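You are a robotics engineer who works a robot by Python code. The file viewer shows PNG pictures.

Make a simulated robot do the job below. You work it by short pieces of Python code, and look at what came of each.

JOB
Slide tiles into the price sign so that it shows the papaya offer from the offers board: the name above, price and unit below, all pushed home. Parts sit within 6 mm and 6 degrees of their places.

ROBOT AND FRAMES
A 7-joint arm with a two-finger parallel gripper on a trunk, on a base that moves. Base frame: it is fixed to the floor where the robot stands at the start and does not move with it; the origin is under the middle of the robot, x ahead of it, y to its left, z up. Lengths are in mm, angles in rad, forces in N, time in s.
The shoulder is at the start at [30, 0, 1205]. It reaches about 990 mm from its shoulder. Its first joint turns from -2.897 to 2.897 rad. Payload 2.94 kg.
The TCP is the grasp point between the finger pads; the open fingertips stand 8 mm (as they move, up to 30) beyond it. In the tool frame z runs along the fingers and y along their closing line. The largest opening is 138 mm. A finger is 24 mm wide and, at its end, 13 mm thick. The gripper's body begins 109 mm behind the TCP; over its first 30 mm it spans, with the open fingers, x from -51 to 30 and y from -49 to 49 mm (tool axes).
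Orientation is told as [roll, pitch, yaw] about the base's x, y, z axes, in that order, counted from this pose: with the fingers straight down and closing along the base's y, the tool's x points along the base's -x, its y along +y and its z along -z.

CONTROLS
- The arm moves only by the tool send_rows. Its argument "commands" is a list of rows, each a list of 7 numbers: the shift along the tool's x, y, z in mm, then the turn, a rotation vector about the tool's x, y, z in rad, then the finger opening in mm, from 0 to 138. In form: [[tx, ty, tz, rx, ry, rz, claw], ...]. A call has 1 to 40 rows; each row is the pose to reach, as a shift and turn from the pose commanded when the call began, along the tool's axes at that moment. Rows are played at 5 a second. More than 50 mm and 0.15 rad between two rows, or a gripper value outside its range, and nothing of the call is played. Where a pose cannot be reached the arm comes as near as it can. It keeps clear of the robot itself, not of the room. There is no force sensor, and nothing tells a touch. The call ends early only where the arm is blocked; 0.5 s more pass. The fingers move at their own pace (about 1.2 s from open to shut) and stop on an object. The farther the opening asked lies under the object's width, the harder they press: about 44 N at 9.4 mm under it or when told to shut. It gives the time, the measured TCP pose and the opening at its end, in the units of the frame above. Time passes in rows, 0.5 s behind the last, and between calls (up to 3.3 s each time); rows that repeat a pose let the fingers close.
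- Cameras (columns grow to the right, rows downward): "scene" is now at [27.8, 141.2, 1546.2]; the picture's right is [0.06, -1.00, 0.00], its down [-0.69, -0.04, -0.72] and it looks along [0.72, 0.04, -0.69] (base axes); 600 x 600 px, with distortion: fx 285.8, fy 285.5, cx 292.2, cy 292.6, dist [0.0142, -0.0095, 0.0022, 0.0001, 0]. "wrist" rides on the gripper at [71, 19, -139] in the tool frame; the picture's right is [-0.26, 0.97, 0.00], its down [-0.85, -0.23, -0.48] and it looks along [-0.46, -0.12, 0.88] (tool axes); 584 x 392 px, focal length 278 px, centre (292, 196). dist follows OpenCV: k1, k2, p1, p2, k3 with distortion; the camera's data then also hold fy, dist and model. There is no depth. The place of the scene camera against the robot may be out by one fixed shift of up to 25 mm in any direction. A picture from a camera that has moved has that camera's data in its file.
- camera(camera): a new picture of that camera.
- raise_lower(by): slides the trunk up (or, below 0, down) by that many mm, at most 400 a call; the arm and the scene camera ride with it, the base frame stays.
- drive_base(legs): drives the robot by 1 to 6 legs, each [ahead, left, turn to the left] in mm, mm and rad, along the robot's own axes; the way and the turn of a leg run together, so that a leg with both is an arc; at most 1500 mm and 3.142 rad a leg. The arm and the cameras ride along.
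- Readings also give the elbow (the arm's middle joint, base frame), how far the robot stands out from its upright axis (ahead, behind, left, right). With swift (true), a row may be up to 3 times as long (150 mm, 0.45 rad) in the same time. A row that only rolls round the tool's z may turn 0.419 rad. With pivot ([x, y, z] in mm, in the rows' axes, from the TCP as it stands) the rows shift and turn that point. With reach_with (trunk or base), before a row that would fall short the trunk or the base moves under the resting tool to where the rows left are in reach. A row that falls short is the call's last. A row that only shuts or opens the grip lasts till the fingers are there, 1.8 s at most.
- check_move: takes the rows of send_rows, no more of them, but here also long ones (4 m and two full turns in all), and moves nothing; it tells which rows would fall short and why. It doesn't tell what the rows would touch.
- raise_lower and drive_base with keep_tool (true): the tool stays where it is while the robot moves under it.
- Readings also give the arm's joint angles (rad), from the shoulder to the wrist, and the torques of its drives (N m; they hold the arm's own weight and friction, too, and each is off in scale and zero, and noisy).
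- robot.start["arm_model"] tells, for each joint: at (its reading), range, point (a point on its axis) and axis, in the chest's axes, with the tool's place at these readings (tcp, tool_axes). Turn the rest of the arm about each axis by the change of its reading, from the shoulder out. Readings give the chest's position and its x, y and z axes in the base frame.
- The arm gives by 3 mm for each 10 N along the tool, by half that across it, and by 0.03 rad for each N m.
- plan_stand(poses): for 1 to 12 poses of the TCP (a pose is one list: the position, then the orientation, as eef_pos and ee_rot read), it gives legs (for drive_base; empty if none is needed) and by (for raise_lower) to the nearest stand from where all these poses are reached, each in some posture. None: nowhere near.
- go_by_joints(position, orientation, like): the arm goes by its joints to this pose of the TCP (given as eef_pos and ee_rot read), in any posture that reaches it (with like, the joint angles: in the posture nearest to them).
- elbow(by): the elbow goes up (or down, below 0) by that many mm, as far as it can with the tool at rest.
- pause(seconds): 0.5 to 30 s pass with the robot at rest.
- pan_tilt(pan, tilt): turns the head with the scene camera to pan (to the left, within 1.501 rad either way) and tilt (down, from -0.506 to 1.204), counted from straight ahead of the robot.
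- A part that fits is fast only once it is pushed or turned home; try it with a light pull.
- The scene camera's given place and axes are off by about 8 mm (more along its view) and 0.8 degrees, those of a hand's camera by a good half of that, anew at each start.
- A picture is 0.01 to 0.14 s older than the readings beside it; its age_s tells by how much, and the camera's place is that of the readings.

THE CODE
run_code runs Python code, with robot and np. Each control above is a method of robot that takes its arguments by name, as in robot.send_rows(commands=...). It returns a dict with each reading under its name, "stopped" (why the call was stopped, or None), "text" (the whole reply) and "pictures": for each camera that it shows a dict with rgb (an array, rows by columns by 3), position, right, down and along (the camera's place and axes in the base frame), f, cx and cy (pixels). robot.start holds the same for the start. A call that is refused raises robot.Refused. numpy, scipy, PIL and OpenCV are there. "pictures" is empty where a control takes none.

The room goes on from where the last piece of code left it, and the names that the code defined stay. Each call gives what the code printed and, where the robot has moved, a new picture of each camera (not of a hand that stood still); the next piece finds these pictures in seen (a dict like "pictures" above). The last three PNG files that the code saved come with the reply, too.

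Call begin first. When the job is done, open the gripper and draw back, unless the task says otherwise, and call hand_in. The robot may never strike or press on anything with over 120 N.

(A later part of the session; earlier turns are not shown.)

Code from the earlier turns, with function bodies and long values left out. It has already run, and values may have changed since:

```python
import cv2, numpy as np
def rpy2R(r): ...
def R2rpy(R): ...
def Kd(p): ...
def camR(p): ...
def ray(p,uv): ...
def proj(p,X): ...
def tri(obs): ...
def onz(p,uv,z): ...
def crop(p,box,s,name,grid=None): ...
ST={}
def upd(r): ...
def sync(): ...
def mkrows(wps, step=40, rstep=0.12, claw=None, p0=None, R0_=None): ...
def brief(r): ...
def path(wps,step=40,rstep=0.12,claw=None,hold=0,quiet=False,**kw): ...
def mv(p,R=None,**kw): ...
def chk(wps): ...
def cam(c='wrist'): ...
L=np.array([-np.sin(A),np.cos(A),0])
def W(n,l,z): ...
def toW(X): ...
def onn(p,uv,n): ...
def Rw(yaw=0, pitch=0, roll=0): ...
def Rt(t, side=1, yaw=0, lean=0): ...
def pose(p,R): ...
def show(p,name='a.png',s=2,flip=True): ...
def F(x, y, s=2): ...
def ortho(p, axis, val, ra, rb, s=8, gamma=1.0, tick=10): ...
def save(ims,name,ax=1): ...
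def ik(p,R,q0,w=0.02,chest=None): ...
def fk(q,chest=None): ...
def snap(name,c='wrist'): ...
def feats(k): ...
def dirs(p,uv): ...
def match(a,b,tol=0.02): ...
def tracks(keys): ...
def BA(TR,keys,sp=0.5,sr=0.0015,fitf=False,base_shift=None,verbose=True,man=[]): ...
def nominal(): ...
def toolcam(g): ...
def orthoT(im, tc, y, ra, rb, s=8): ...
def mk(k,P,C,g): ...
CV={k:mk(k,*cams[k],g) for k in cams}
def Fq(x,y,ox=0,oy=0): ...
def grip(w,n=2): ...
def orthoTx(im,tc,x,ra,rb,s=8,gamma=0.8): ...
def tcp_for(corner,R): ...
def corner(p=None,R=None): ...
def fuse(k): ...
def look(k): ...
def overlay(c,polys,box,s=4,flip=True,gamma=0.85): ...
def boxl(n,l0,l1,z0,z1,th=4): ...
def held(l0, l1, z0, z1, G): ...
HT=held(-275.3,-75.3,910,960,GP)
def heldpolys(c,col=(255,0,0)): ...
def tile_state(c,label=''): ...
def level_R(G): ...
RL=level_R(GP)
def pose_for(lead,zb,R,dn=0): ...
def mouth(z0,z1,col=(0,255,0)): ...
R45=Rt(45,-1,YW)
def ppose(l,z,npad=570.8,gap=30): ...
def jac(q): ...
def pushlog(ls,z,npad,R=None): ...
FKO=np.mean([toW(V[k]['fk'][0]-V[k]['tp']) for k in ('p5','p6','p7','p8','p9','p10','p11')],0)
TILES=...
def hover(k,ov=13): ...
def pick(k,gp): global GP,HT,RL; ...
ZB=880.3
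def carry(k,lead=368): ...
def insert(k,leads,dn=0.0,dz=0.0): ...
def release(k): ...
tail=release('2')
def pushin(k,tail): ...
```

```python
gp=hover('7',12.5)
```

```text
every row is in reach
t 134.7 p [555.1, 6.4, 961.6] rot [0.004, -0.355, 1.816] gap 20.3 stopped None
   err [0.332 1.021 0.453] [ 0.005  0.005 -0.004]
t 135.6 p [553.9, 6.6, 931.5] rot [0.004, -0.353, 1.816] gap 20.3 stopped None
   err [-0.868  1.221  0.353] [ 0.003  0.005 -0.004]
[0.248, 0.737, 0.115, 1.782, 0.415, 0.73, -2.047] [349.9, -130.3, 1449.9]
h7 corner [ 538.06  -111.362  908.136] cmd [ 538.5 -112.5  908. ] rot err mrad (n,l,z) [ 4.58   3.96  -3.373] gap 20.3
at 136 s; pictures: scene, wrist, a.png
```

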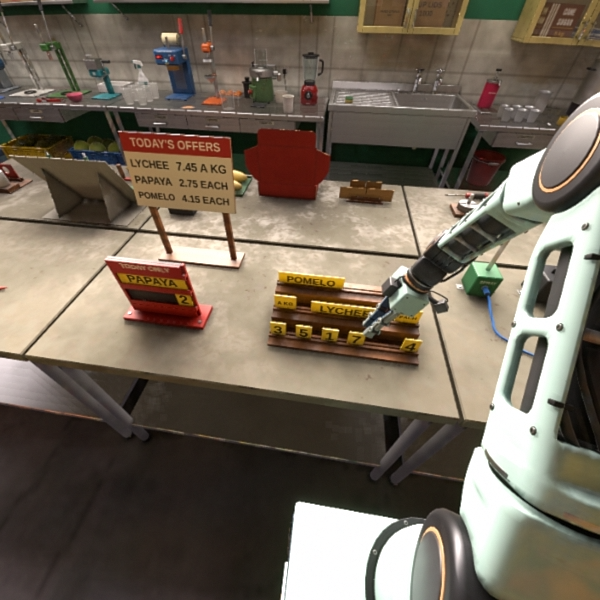

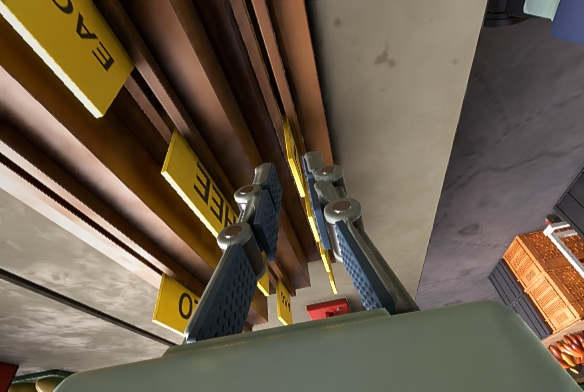

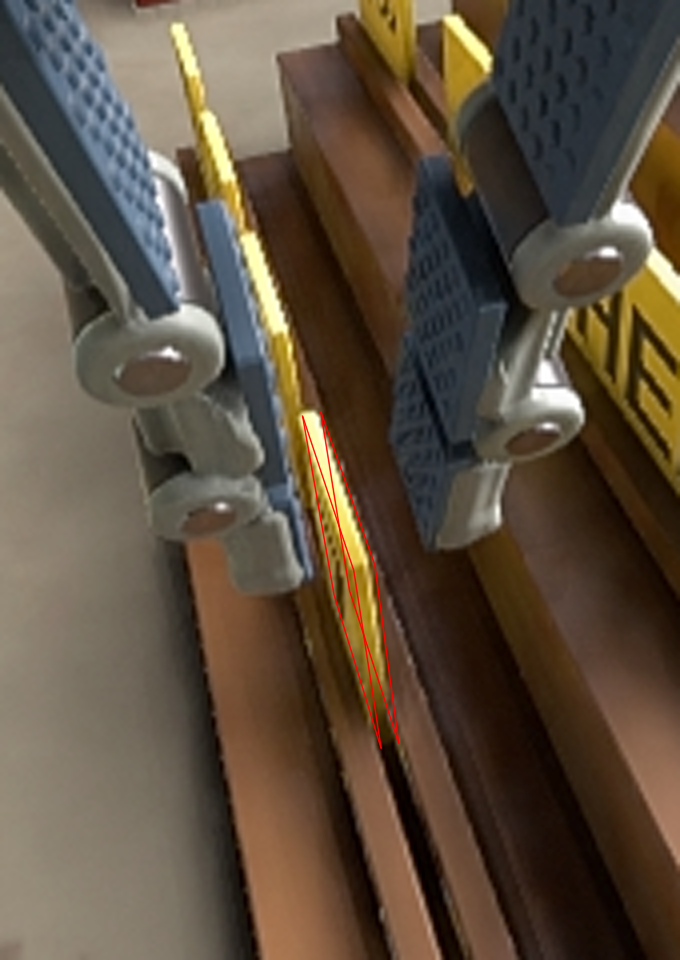

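```python
pick('7',gp-[0.4,0,0])
```

```text
t 137.1 p [554.6, 3.9, 890.7] rot [0.002, -0.354, 1.816] gap 20.3 stopped None
   err [-0.207 -0.784 -0.447] [ 0.004  0.003 -0.005]
7a corner [ 537.856 -113.784  867.17 ] cmd [ 538.364 -113.183  868.   ] rot err mrad (n,l,z) [ 4.666  2.659 -4.473] gap 20.3
t 137.9 p [554.6, 3.9, 890.7] rot [0.002, -0.354, 1.816] gap 8.1 stopped None
t 139.1 p [554.7, 3.9, 890.7] rot [0.002, -0.354, 1.816] gap 3.8 stopped None
7b corner [ 537.922 -113.81   867.158] cmd [ 538.364 -113.183  868.   ] rot err mrad (n,l,z) [ 4.601  2.622 -4.518] gap 3.8
[[ 11.938   0.3    60.139]
 [-30.275   0.3    75.725]
 [-51.057   0.3    19.439]
 [ -8.843   0.3     3.853]
 [ 11.938   0.3    60.139]]
t 140.5 p [553.8, 5.3, 915.0] rot [0.002, -0.354, 1.816] gap 3.8 stopped None
   err [-1.007  0.616 -0.147] [ 0.004  0.003 -0.005]
7c corner [ 537.298 -112.372  891.673] cmd [ 538.364 -113.183  892.   ] rot err mrad (n,l,z) [ 4.644  3.35  -3.867] gap 3.8
at 141 s; pictures: scene, wrist, a.png
```

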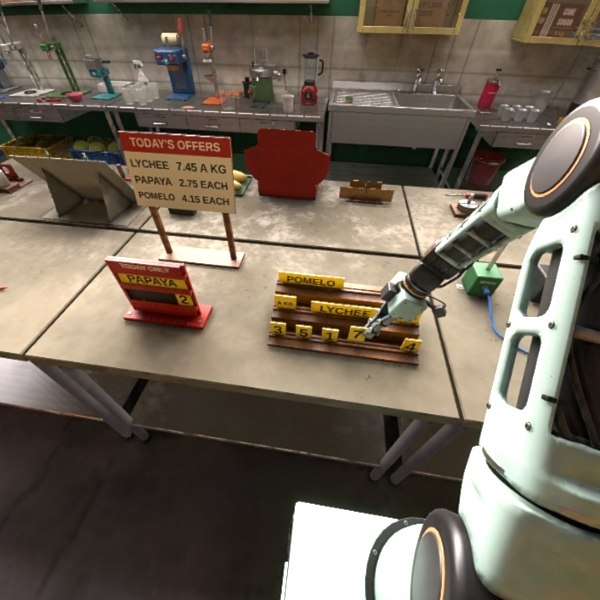

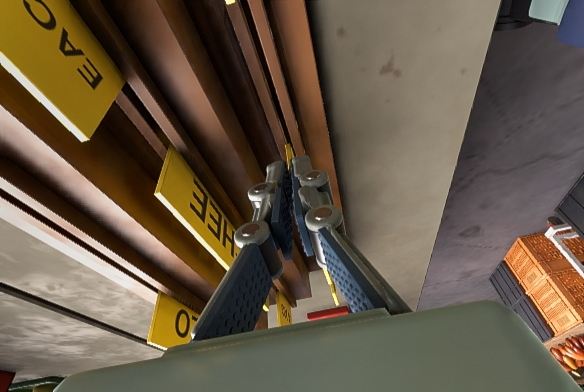

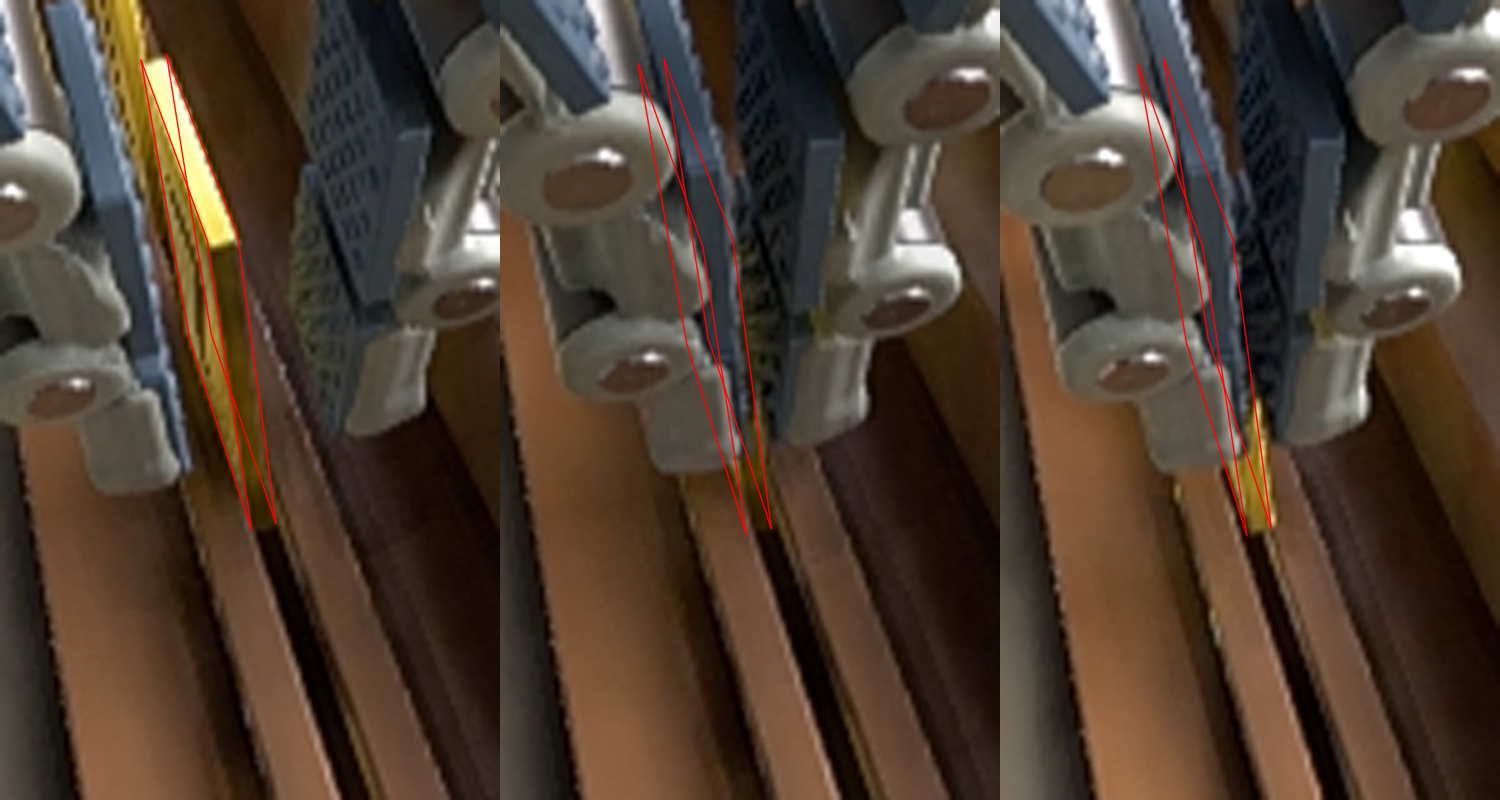

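```python
carry('7')
```

```text
every row is in reach
t 145.0 p [478.7, 423.3, 941.3] rot [0.0, -0.353, 1.82] gap 3.8 stopped None
   err [-0.028 -0.43   0.449] [-0.001 -0.    -0.001]
t 146.3 p [473.3, 446.5, 941.8] rot [0.0, -0.353, 1.819] gap 3.8 stopped None
   err [0.273 0.488 0.949] [-0.001 -0.    -0.002]
[-0.576, 1.042, 0.068, 1.103, 0.314, 0.815, -1.154] [304.1, 110.9, 1358.3]
7d corner [569.764 334.686 918.444] cmd [569.688 334.671 917.803] rot err mrad (n,l,z) [-0.642 -0.564 -2.129] gap 3.8
 BR [569.429 322.993 880.949] BL [569.643 367.991 880.919] TL [569.61  368.029 940.919] TR [569.396 323.03  940.948]
at 146 s; pictures: scene, wrist, a.png, b.png
```

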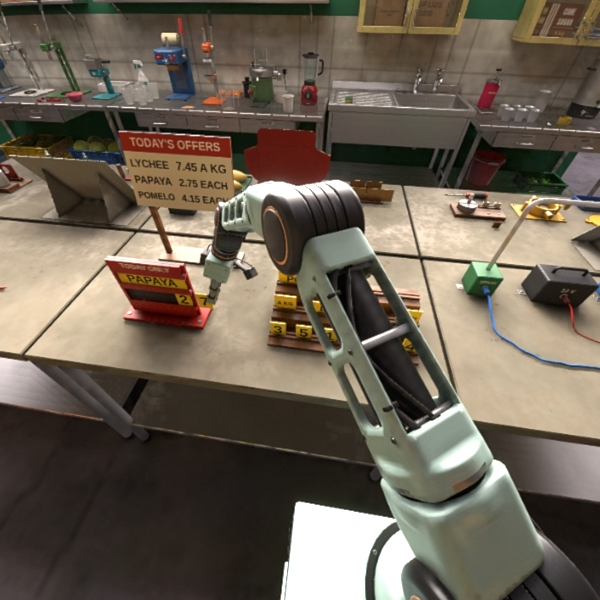

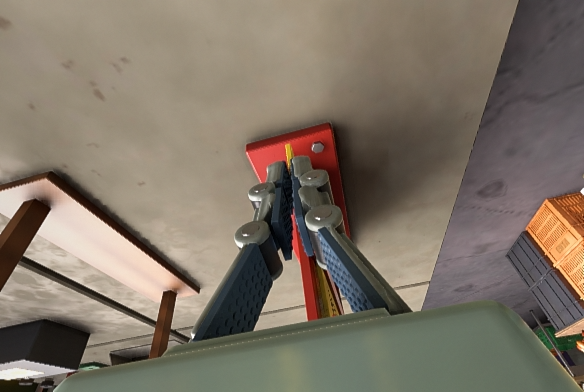

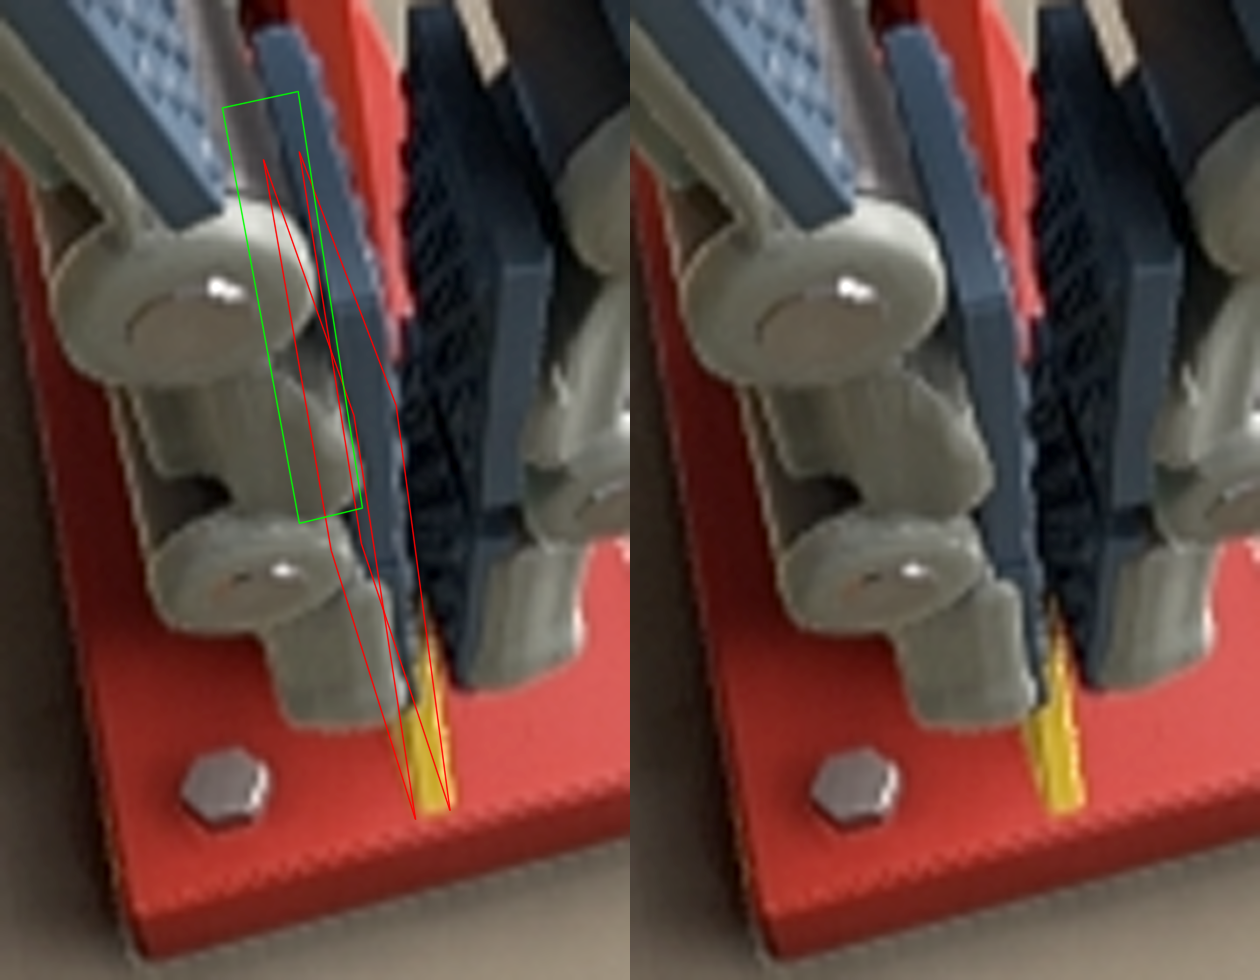

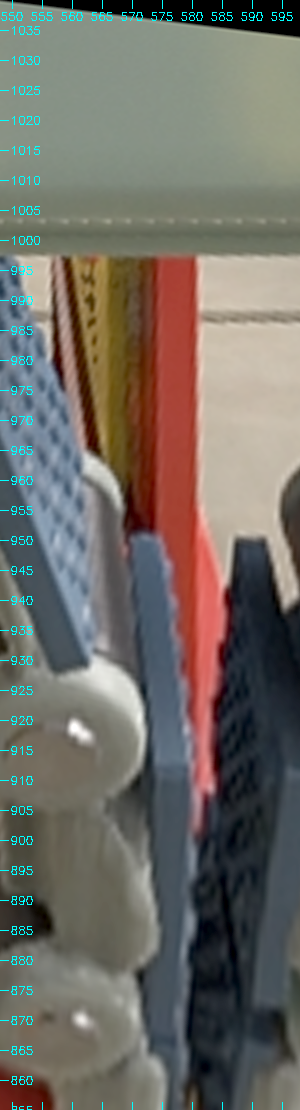

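```python
insert('7',[373,379,384,389,395,402,408.3],-0.2,-0.5)
```

```text
373 BL [568.901 372.252 880.242] corner [569.165 338.949 917.768] F~ -0.7 [  0.32 -24.78   0.61  -6.93   0.26  -0.43   0.04] 3.8 None
379 BL [569.692 378.4   880.672] corner [569.83  345.097 918.198] F~ -0.4 [  0.74 -25.08   1.39  -6.95   0.32  -0.42  -0.02] 3.8 None
384 BL [568.94  384.525 879.818] corner [569.077 351.222 917.344] F~ -0.4 [  0.08 -25.19   0.6   -7.     0.22  -0.32   0.05] 3.8 None
389 BL [569.293 389.608 880.538] corner [569.558 356.305 918.064] F~ -0.7 [  0.59 -24.97   0.75  -7.16   0.27  -0.32   0.02] 3.8 None
395 BL [569.512 395.119 880.785] corner [569.743 361.815 918.31 ] F~ -0.4 [  0.19 -25.43   0.63  -6.97   0.25  -0.44   0.04] 3.8 None
402 BL [569.314 401.46  879.855] corner [569.452 368.157 917.381] F~ -0.1 [  0.67 -26.34   1.12  -7.03   0.32  -0.44  -0.03] 3.8 None
408.3 BL [569.589 407.827 880.19 ] corner [569.76  374.525 917.717] F~ -0.3 [  0.68 -25.81   1.16  -7.04   0.3   -0.45   0.01] 3.8 None
7e corner [569.25  375.108 917.843] cmd [569.593 374.971 917.303] rot err mrad (n,l,z) [-0.956 -0.588 -2.313] gap 3.8
 BR [568.914 363.403 880.352] BL [569.136 408.402 880.309] TL [569.101 408.458 940.308] TR [568.879 363.46  940.351]
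at 153 s; pictures: scene, wrist, a.png
```

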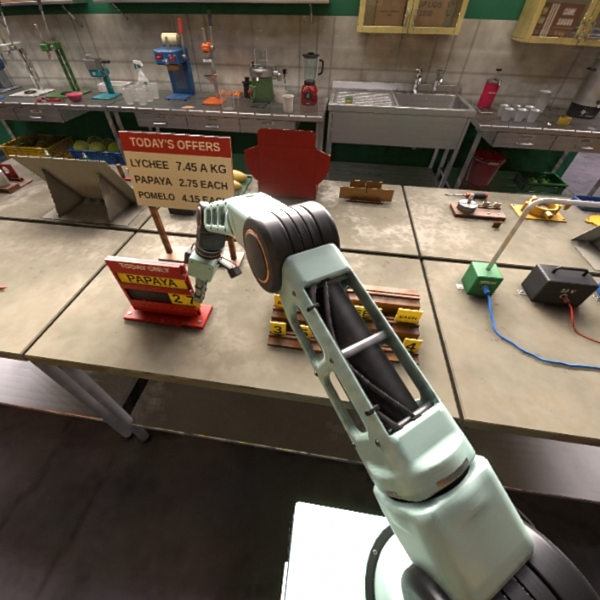

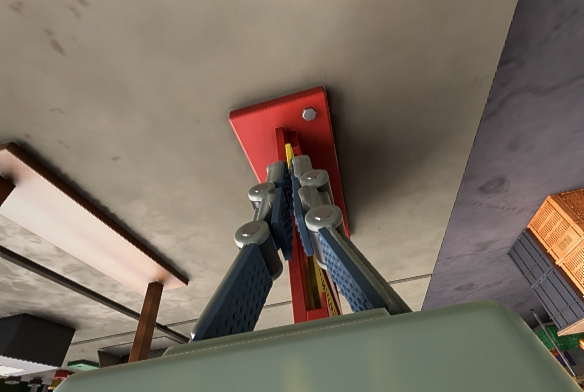

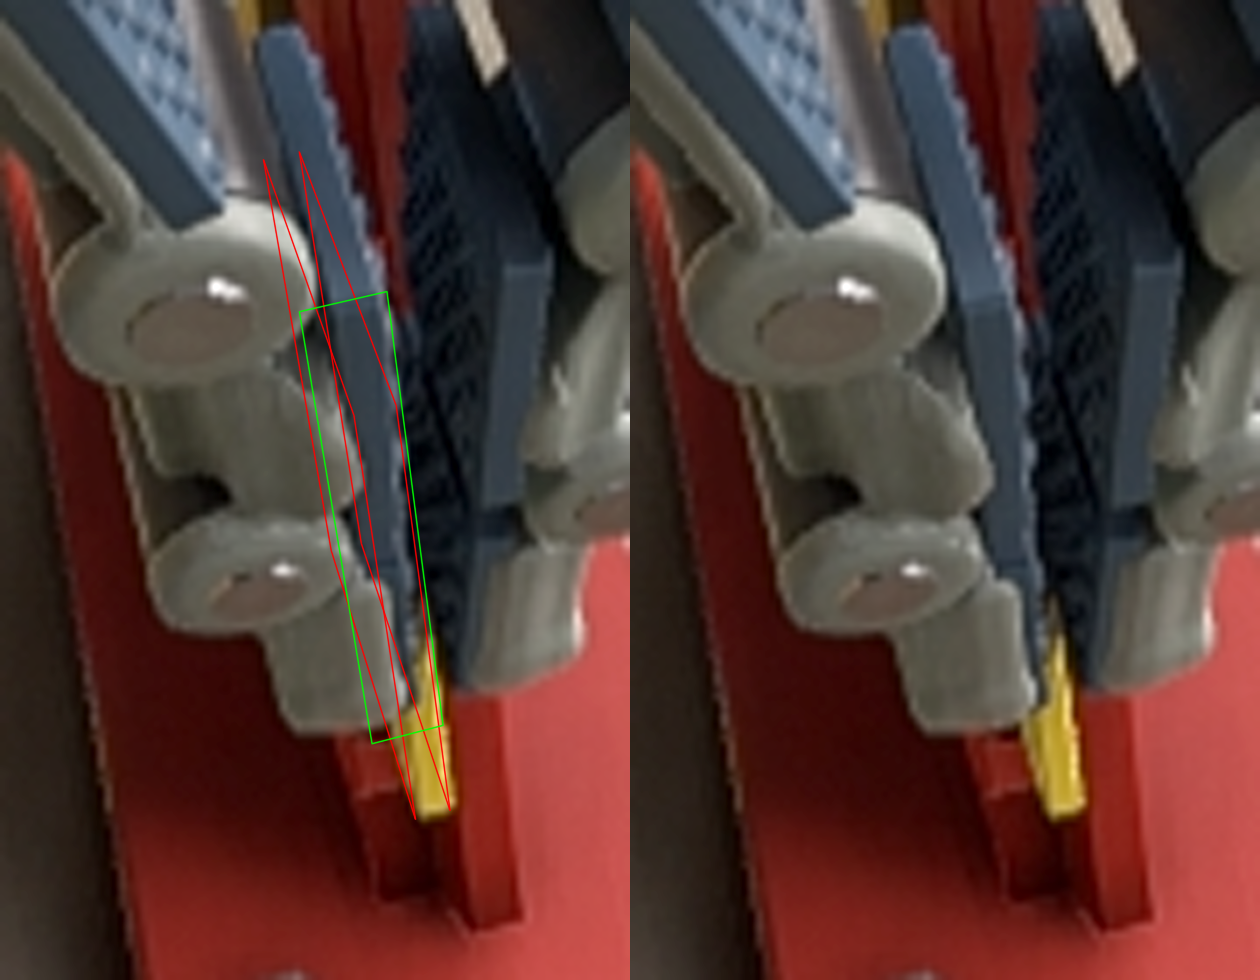

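```python
tail=release('7')
```

```text
t 153.7 p [462.3, 485.3, 940.5] rot [0.0, -0.353, 1.82] gap 12.0 stopped None
7f corner [569.106 375.31  917.66 ] cmd [569.593 374.971 917.303] rot err mrad (n,l,z) [-0.61   0.092 -1.995] gap 12.0
t 154.9 p [471.2, 455.5, 941.4] rot [-0.001, -0.355, 1.818] gap 12.0 stopped None
   err [ 0.844 -0.46   1.049] [ 0.001 -0.001 -0.004]
7g corner [570.251 344.324 918.021] cmd [569.593 344.971 917.303] rot err mrad (n,l,z) [ 0.646 -1.32  -3.468] gap 12.0
t 156.9 p [490.7, 454.7, 921.0] rot [0.002, -0.786, 1.817] gap 30.0 stopped None
   err [ 0.323  1.058 -0.521] [ 0.     0.002 -0.003]
[-0.185, 1.159, 0.487, 1.264, 0.578, 0.55, -1.698] [384.4, 25.3, 1319.0]
7h corner [588.627 346.059 908.886] cmd [588.416 345.403 909.5  ] rot err mrad (n,l,z) [ 0.945  2.135 -3.336] gap 30.0
at 157 s; pictures: scene, wrist, a.png, b.png
```

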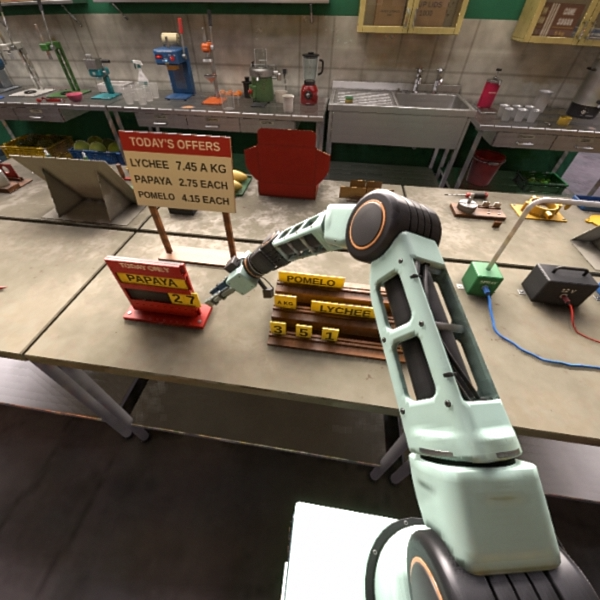

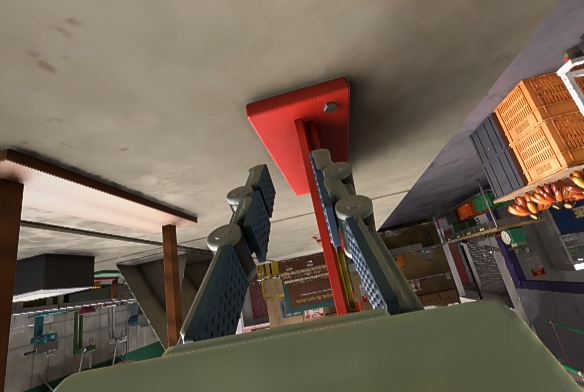

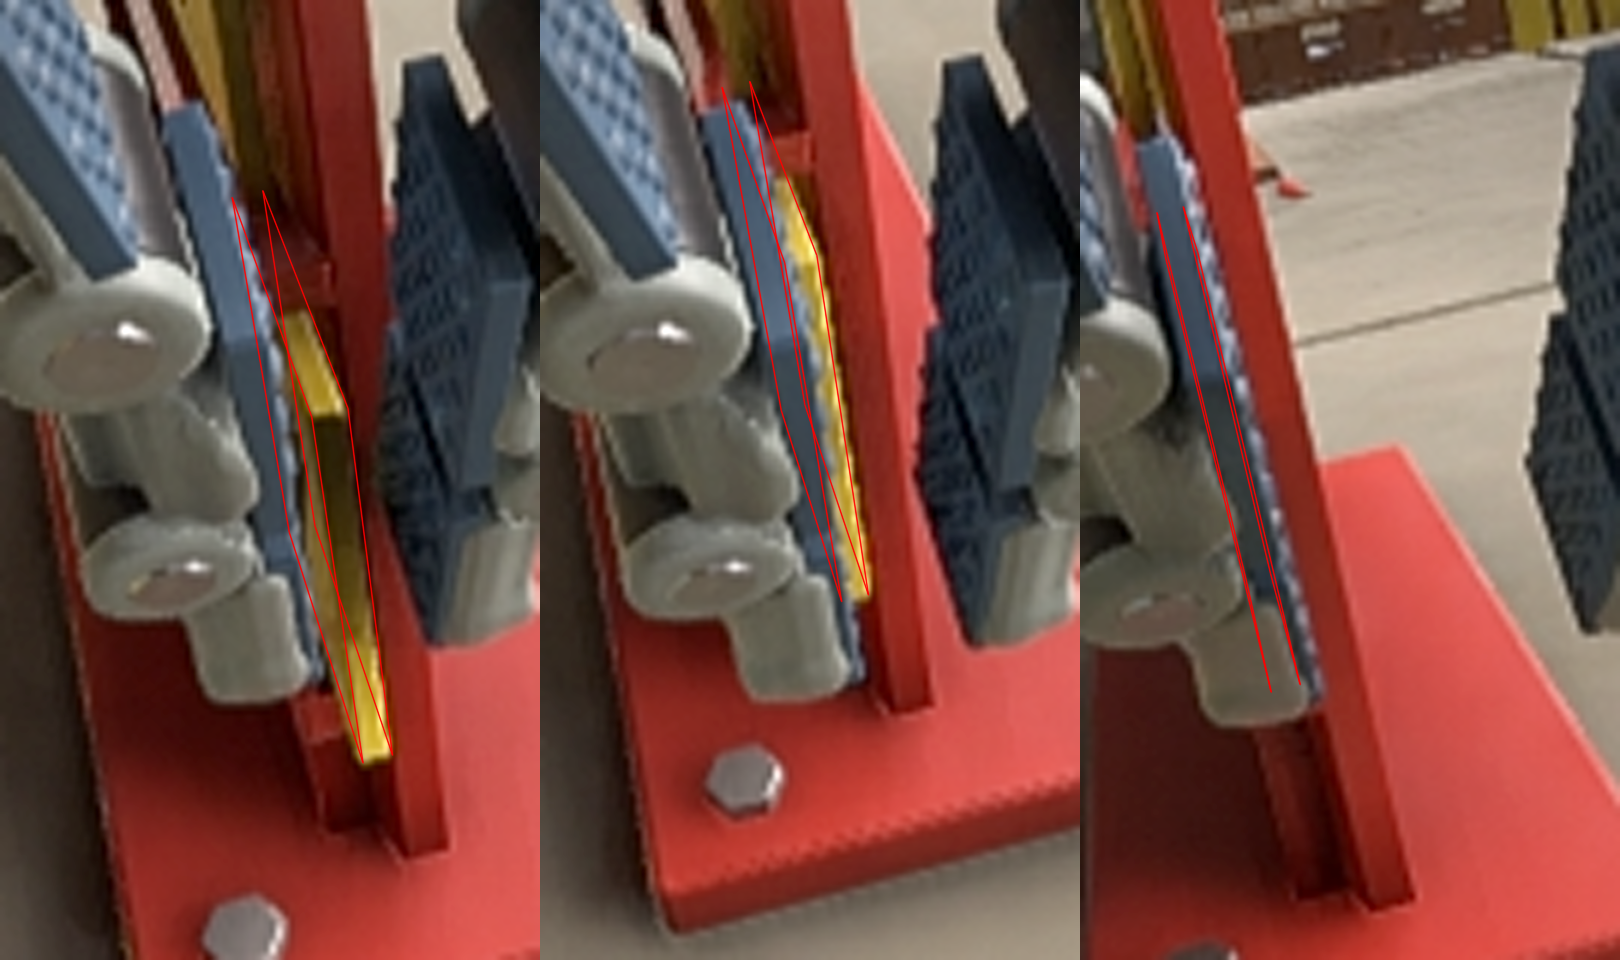

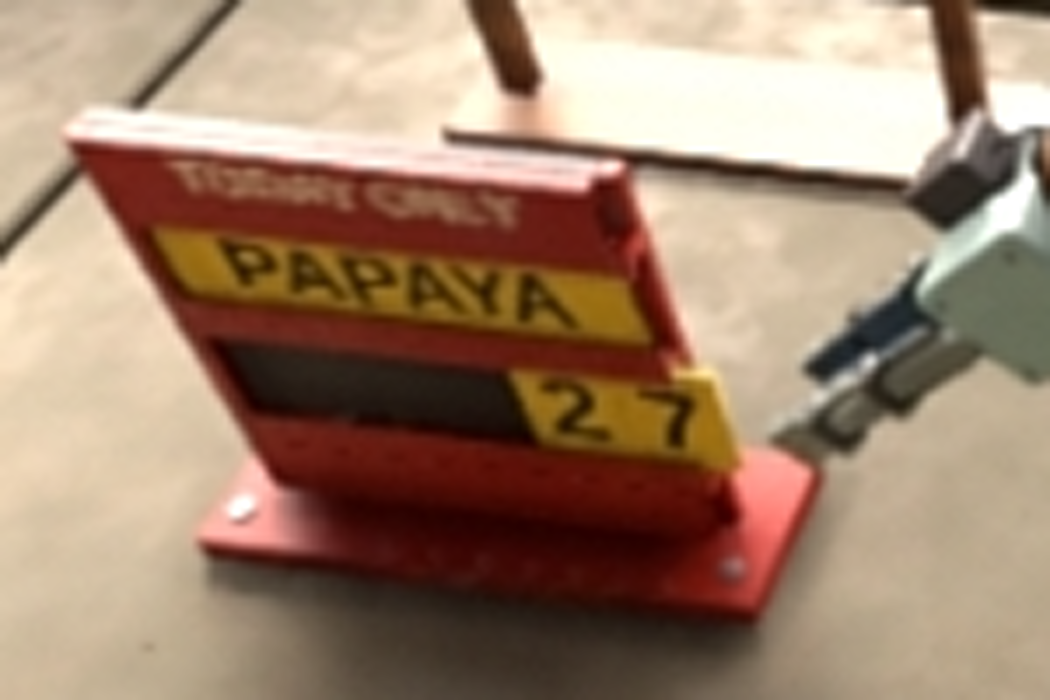

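```python
pushin('7',tail)
gp=hover('5',12.5)
```

```text
t 157.8 p [486.6, 467.5, 922.9] rot [0.003, -0.786, 1.817] gap 30.0 stopped None
   err [-0.113  0.345  1.879] [ 0.     0.002 -0.002]
365.40340541693587 meas [587.791 366.203 910.371] lag -0.8 F~ 0.0 [  0.63 -24.26   6.17  -5.36   0.54   0.04  -0.02] 30.0 None
369 meas [587.663 369.723 910.459] lag -0.7 F~ -0.4 [  0.23 -23.92   5.24  -5.64   0.4    0.13   0.04] 30.0 None
371 meas [586.054 371.074 908.709] lag -0.1 F~ 0.0 [  0.57 -24.26   6.14  -5.48   0.48   0.05  -0.02] 30.0 None
375 meas [586.25  374.577 909.843] lag 0.4 F~ 0.0 [  0.52 -24.5    5.66  -5.7    0.45   0.03   0.06] 30.0 None
379 meas [585.511 379.692 909.359] lag -0.7 F~ 0.5 [  0.52 -24.5    6.24  -5.34   0.52   0.03   0.  ] 30.0 None
383 meas [585.597 383.26  909.32 ] lag -0.3 F~ 0.3 [  0.55 -24.85   5.97  -5.5    0.49  -0.02   0.04] 30.0 None
386 meas [585.931 385.568 909.523] lag 0.4 F~ 0.2 [  0.51 -24.8    5.8   -5.54   0.46   0.01   0.04] 30.0 None
7i corner [586.119 385.029 909.853] cmd [586.022 386.    909.   ] rot err mrad (n,l,z) [-0.306  1.898 -2.124] gap 30.0
t 165.0 p [488.7, 452.3, 921.1] rot [0.003, -0.786, 1.818] gap 30.0 stopped None
   err [ 0.837 -0.275  0.079] [ 0.     0.002 -0.001]
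every row is in reach
t 168.3 p [516.2, 151.0, 960.5] rot [-0.001, -0.354, 1.819] gap 19.9 stopped None
   err [-1.427  0.807 -0.647] [ 0.005  0.    -0.003]
t 169.1 p [517.0, 150.0, 930.2] rot [-0.003, -0.351, 1.82] gap 19.9 stopped None
   err [-0.627 -0.193 -0.947] [ 0.003 -0.002 -0.002]
[-0.037, 0.731, 0.136, 1.791, 0.452, 0.62, -1.796] [334.2, -51.5, 1450.6]
h5 corner [537.921  36.415 907.711] cmd [538.8  37.  908. ] rot err mrad (n,l,z) [ 1.915 -1.79  -2.918] gap 19.9
at 169 s; pictures: scene, wrist, b.png, a.png
```

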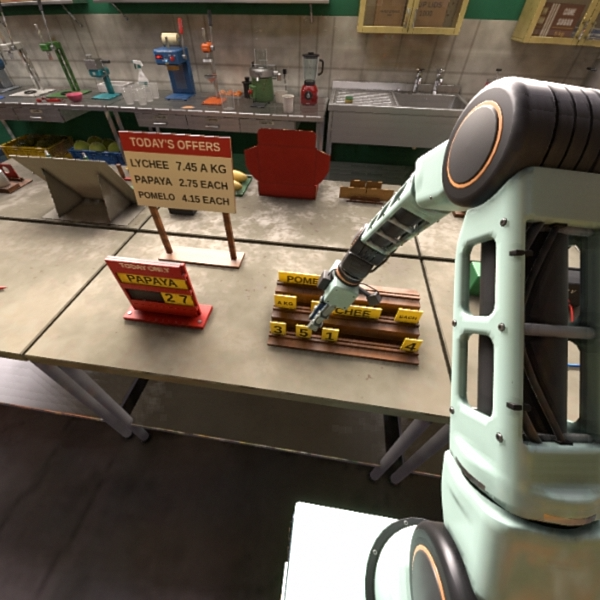

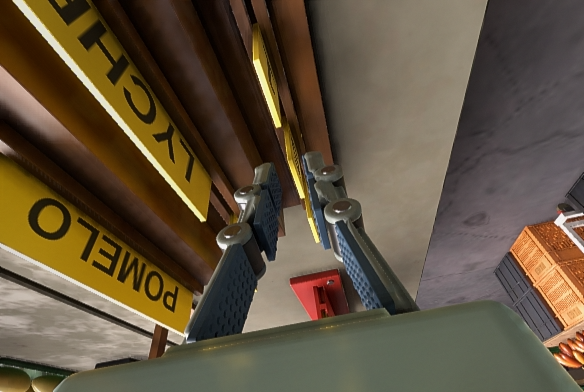

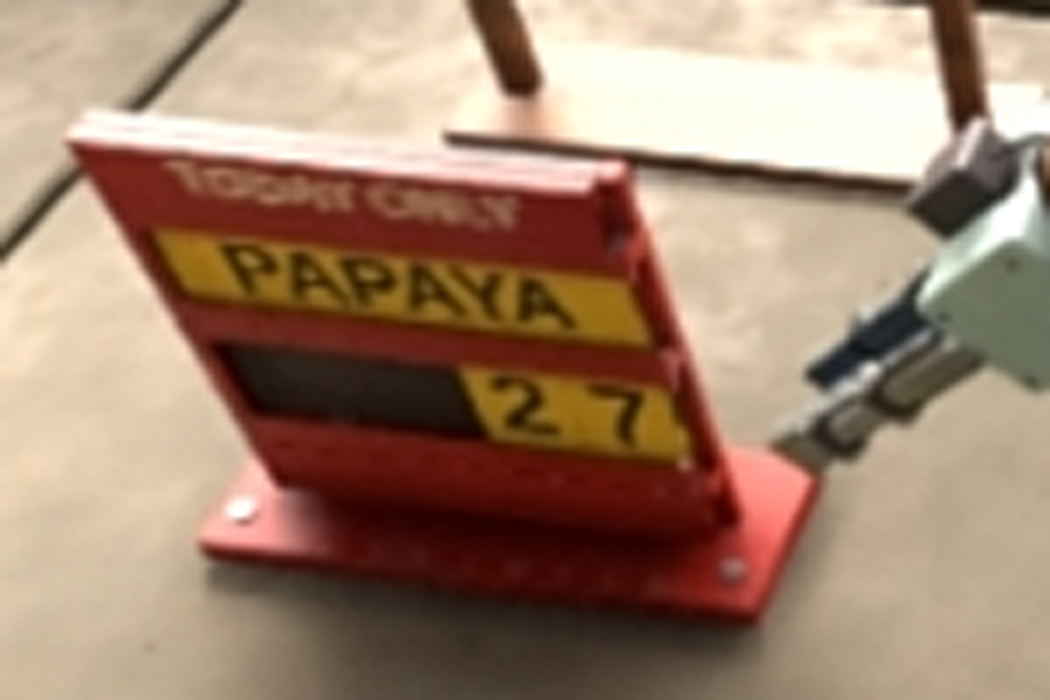

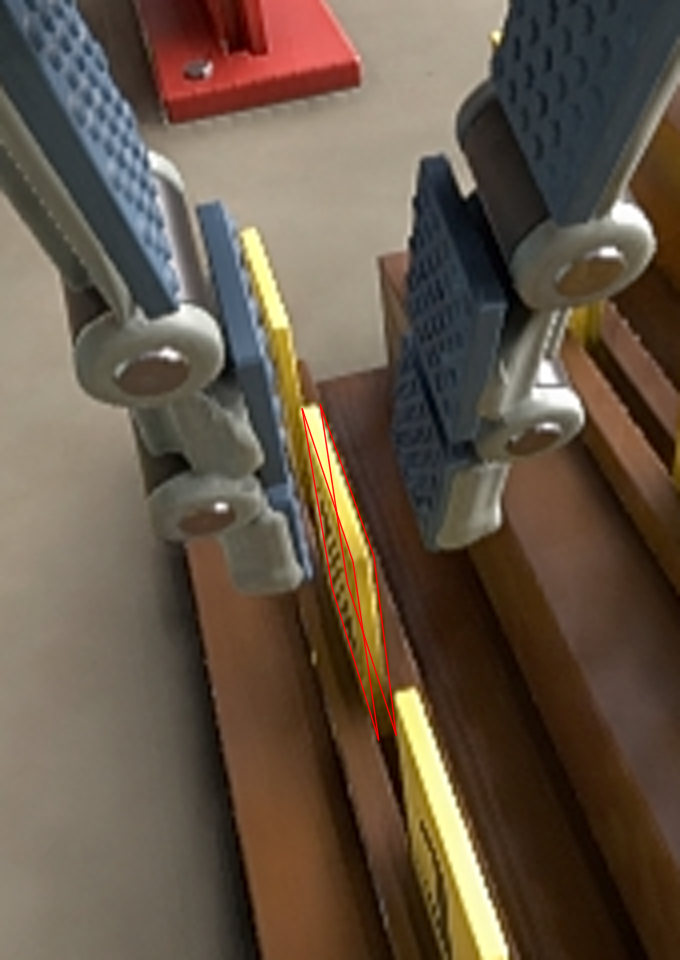

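```python
pick('5',gp-[0.4,0,0])
```

```text
t 170.6 p [517.3, 149.6, 890.0] rot [-0.002, -0.351, 1.82] gap 19.9 stopped None
   err [-0.362 -0.964 -1.147] [ 0.002 -0.001 -0.002]
5a corner [538.116  37.104 868.133] cmd [538.927  37.351 868.   ] rot err mrad (n,l,z) [ 1.646 -1.63  -2.766] gap 19.9
t 171.4 p [517.3, 149.6, 890.0] rot [-0.003, -0.351, 1.82] gap 7.5 stopped None
t 172.6 p [517.3, 149.6, 889.9] rot [-0.002, -0.351, 1.82] gap 4.0 stopped None
5b corner [538.124  37.094 868.024] cmd [538.927  37.351 868.   ] rot err mrad (n,l,z) [ 1.602 -1.584 -2.821] gap 4.0
[[ 12.87    0.3    60.371]
 [-29.39    0.3    75.83 ]
 [-50.003   0.3    19.482]
 [ -7.743   0.3     4.023]
 [ 12.87    0.3    60.371]]
t 173.8 p [517.6, 150.5, 916.0] rot [-0.003, -0.351, 1.82] gap 4.0 stopped None
   err [-0.062 -0.064  0.853] [ 0.003 -0.002 -0.002]
5c corner [538.899  37.473 892.384] cmd [538.927  37.351 892.   ] rot err mrad (n,l,z) [ 1.763 -2.344 -3.272] gap 4.0
at 174 s; pictures: scene, wrist, a.png
```

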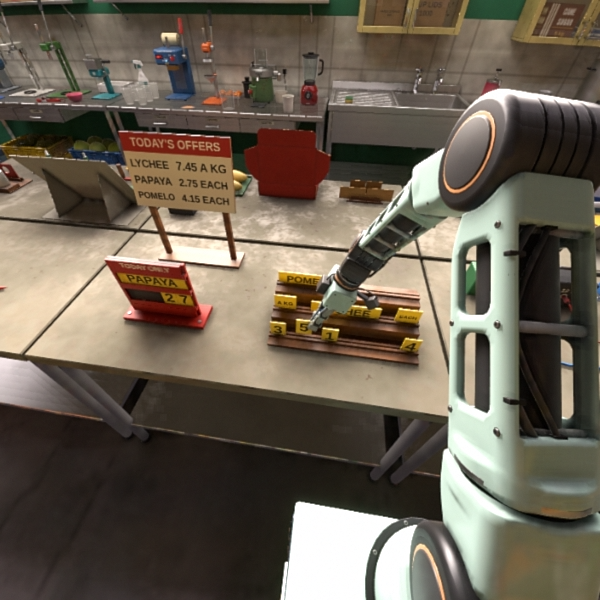

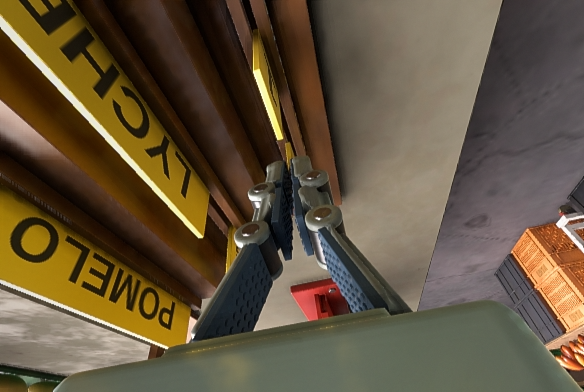

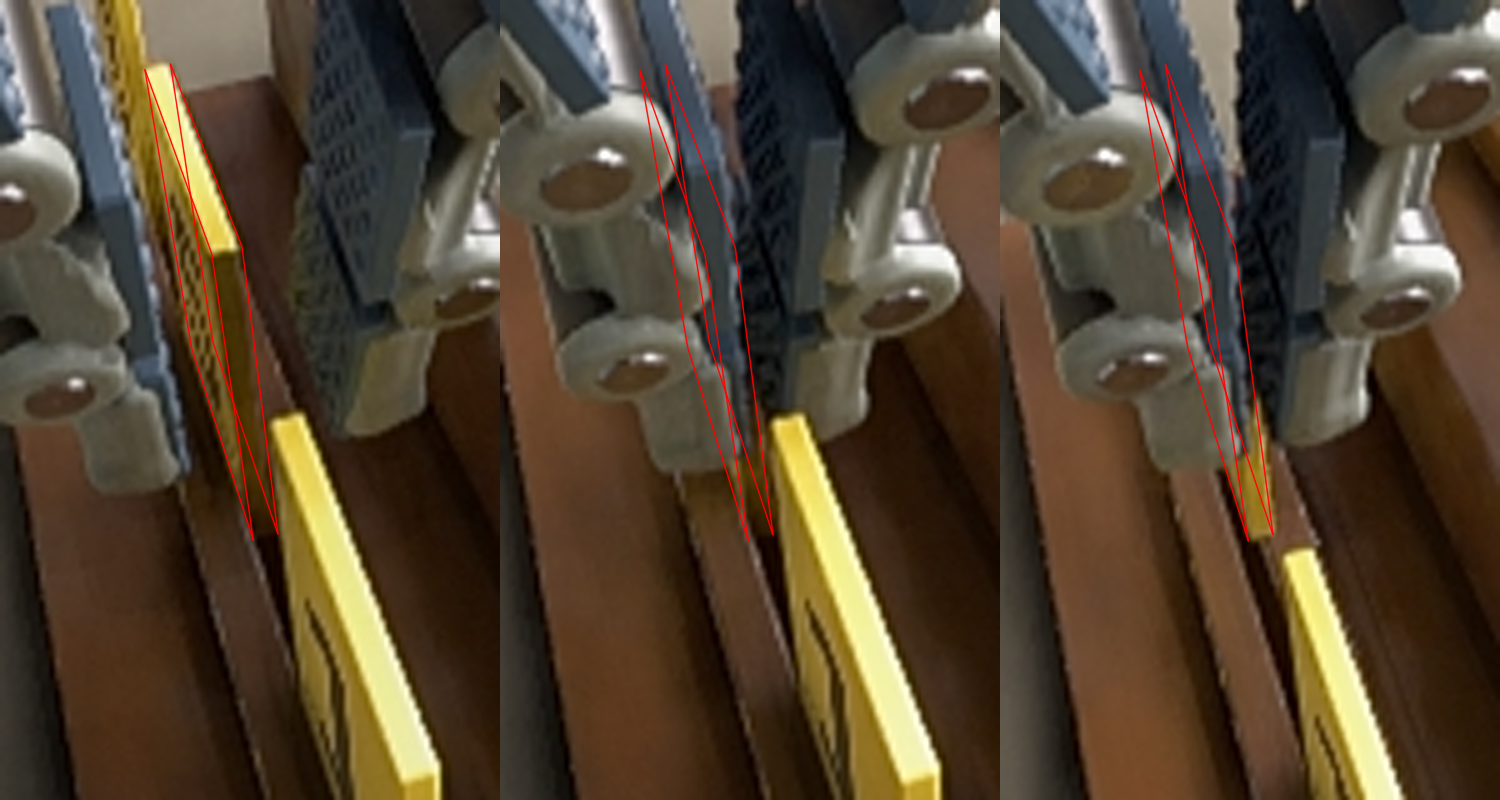

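```python
carry('5')
```

```text
every row is in reach
t 177.3 p [478.5, 422.9, 941.3] rot [-0.003, -0.351, 1.82] gap 4.0 stopped None
   err [ 0.015 -1.777 -0.118] [ 0.001 -0.003 -0.002]
t 178.5 p [472.9, 447.1, 942.4] rot [-0.002, -0.351, 1.82] gap 4.0 stopped None
   err [0.116 0.141 0.982] [ 0.001 -0.002 -0.002]
[-0.586, 1.04, 0.051, 1.1, 0.33, 0.822, -1.157] [297.7, 113.2, 1357.1]
5d corner [570.141 335.039 919.09 ] cmd [569.69  335.579 918.306] rot err mrad (n,l,z) [-0.284 -1.364 -3.048] gap 4.0
 BR [569.822 322.451 881.087] BL [570.077 367.449 881.075] TL [569.995 367.467 941.074] TR [569.74  322.468 941.087]
at 179 s; pictures: scene, wrist, a.png, b.png
```

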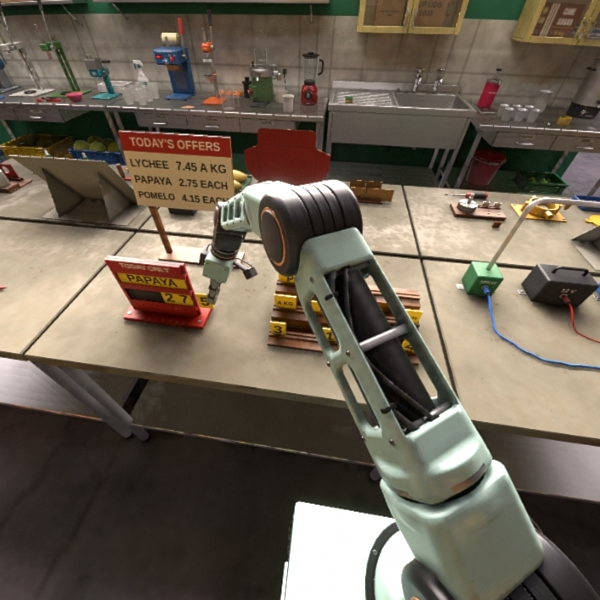

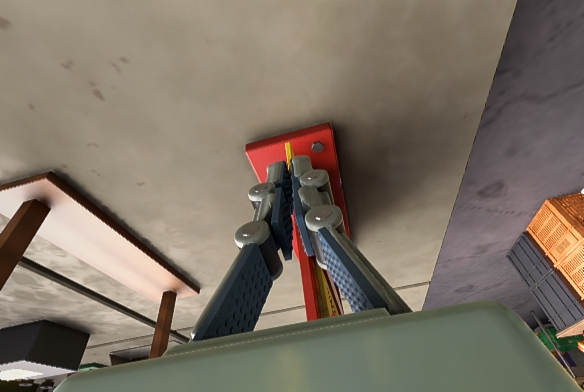

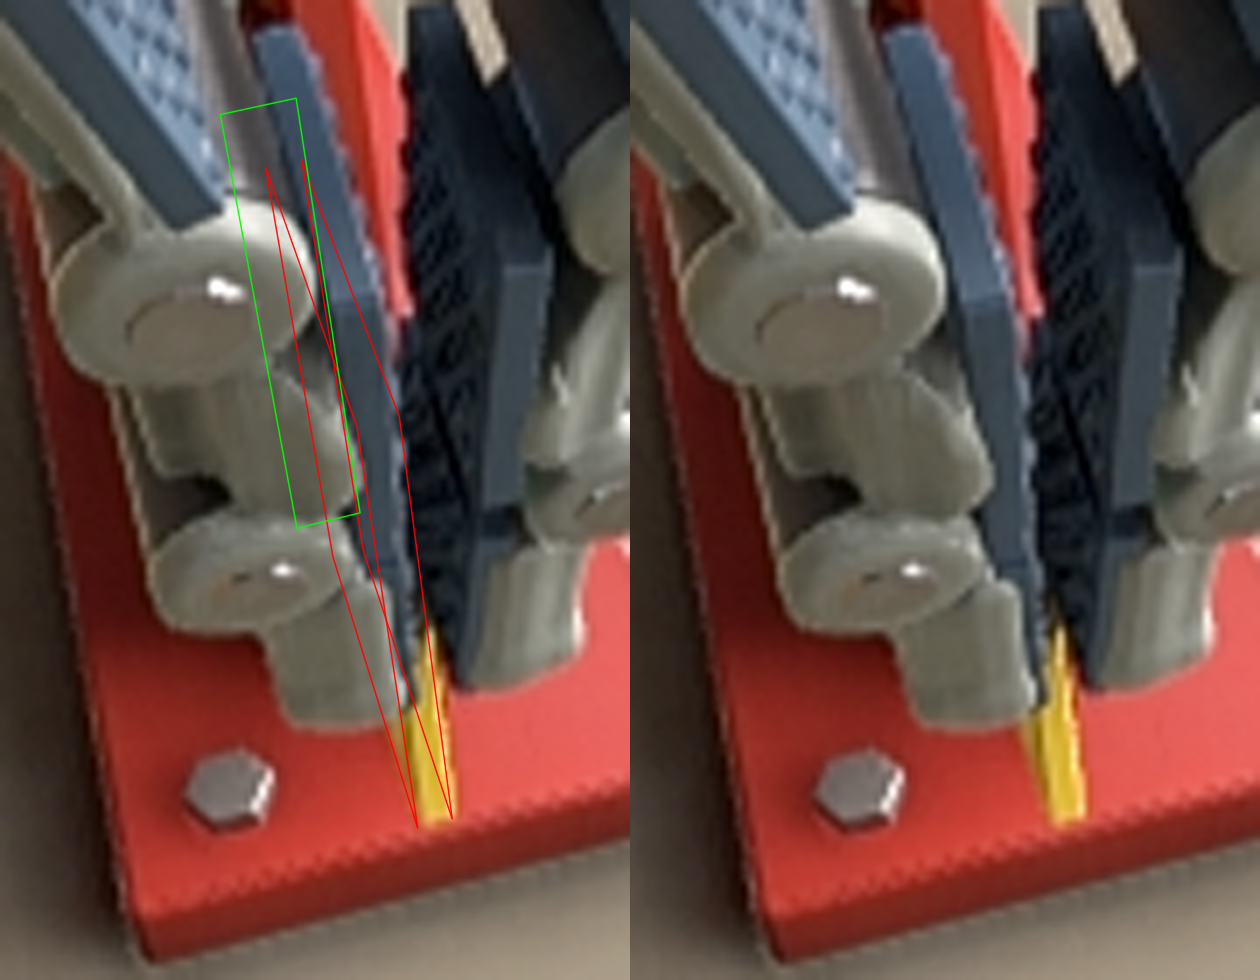

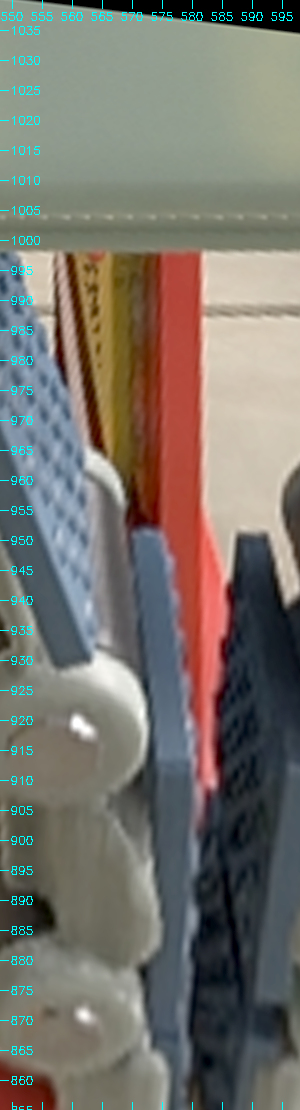

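```python
insert('5',[373,379,384,389,395,402,408.0],-0.1,-0.5)
```

```text
373 BL [570.829 372.408 880.353] corner [570.91  339.976 918.349] F~ 0.1 [  0.4  -24.71   0.62  -6.95   0.25  -0.31   0.03] 4.0 None
379 BL [567.767 379.948 879.745] corner [567.848 347.516 917.741] F~ 0.5 [  0.16 -25.37   0.62  -6.91   0.23  -0.39   0.05] 4.0 None
384 BL [568.834 384.2   880.073] corner [568.868 351.767 918.069] F~ 0.4 [  0.32 -25.91   0.51  -6.86   0.22  -0.43   0.04] 4.0 None
389 BL [569.164 389.438 880.917] corner [569.198 357.006 918.914] F~ 0.5 [  0.11 -25.14   0.39  -7.48   0.22  -0.41   0.05] 4.0 None
395 BL [568.73  394.936 880.422] corner [568.811 362.504 918.418] F~ -0.3 [  0.75 -25.05   0.45  -6.89   0.28  -0.36   0.01] 4.0 None
402 BL [569.429 401.795 880.213] corner [569.463 369.362 918.21 ] F~ 0.7 [  0.06 -25.47   0.6   -7.34   0.2   -0.26   0.04] 4.0 None
408.0 BL [569.249 408.066 880.317] corner [569.33  375.633 918.313] F~ 0.3 [  0.35 -25.57   0.44  -7.01   0.23  -0.3    0.05] 4.0 None
5e corner [569.851 374.78  917.136] cmd [569.694 375.579 917.806] rot err mrad (n,l,z) [-0.853 -1.362 -2.519] gap 4.0
 BR [569.538 362.17  879.141] BL [569.769 407.169 879.102] TL [569.688 407.22  939.102] TR [569.456 362.221 939.14 ]
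at 184 s; pictures: scene, wrist, a.png
```

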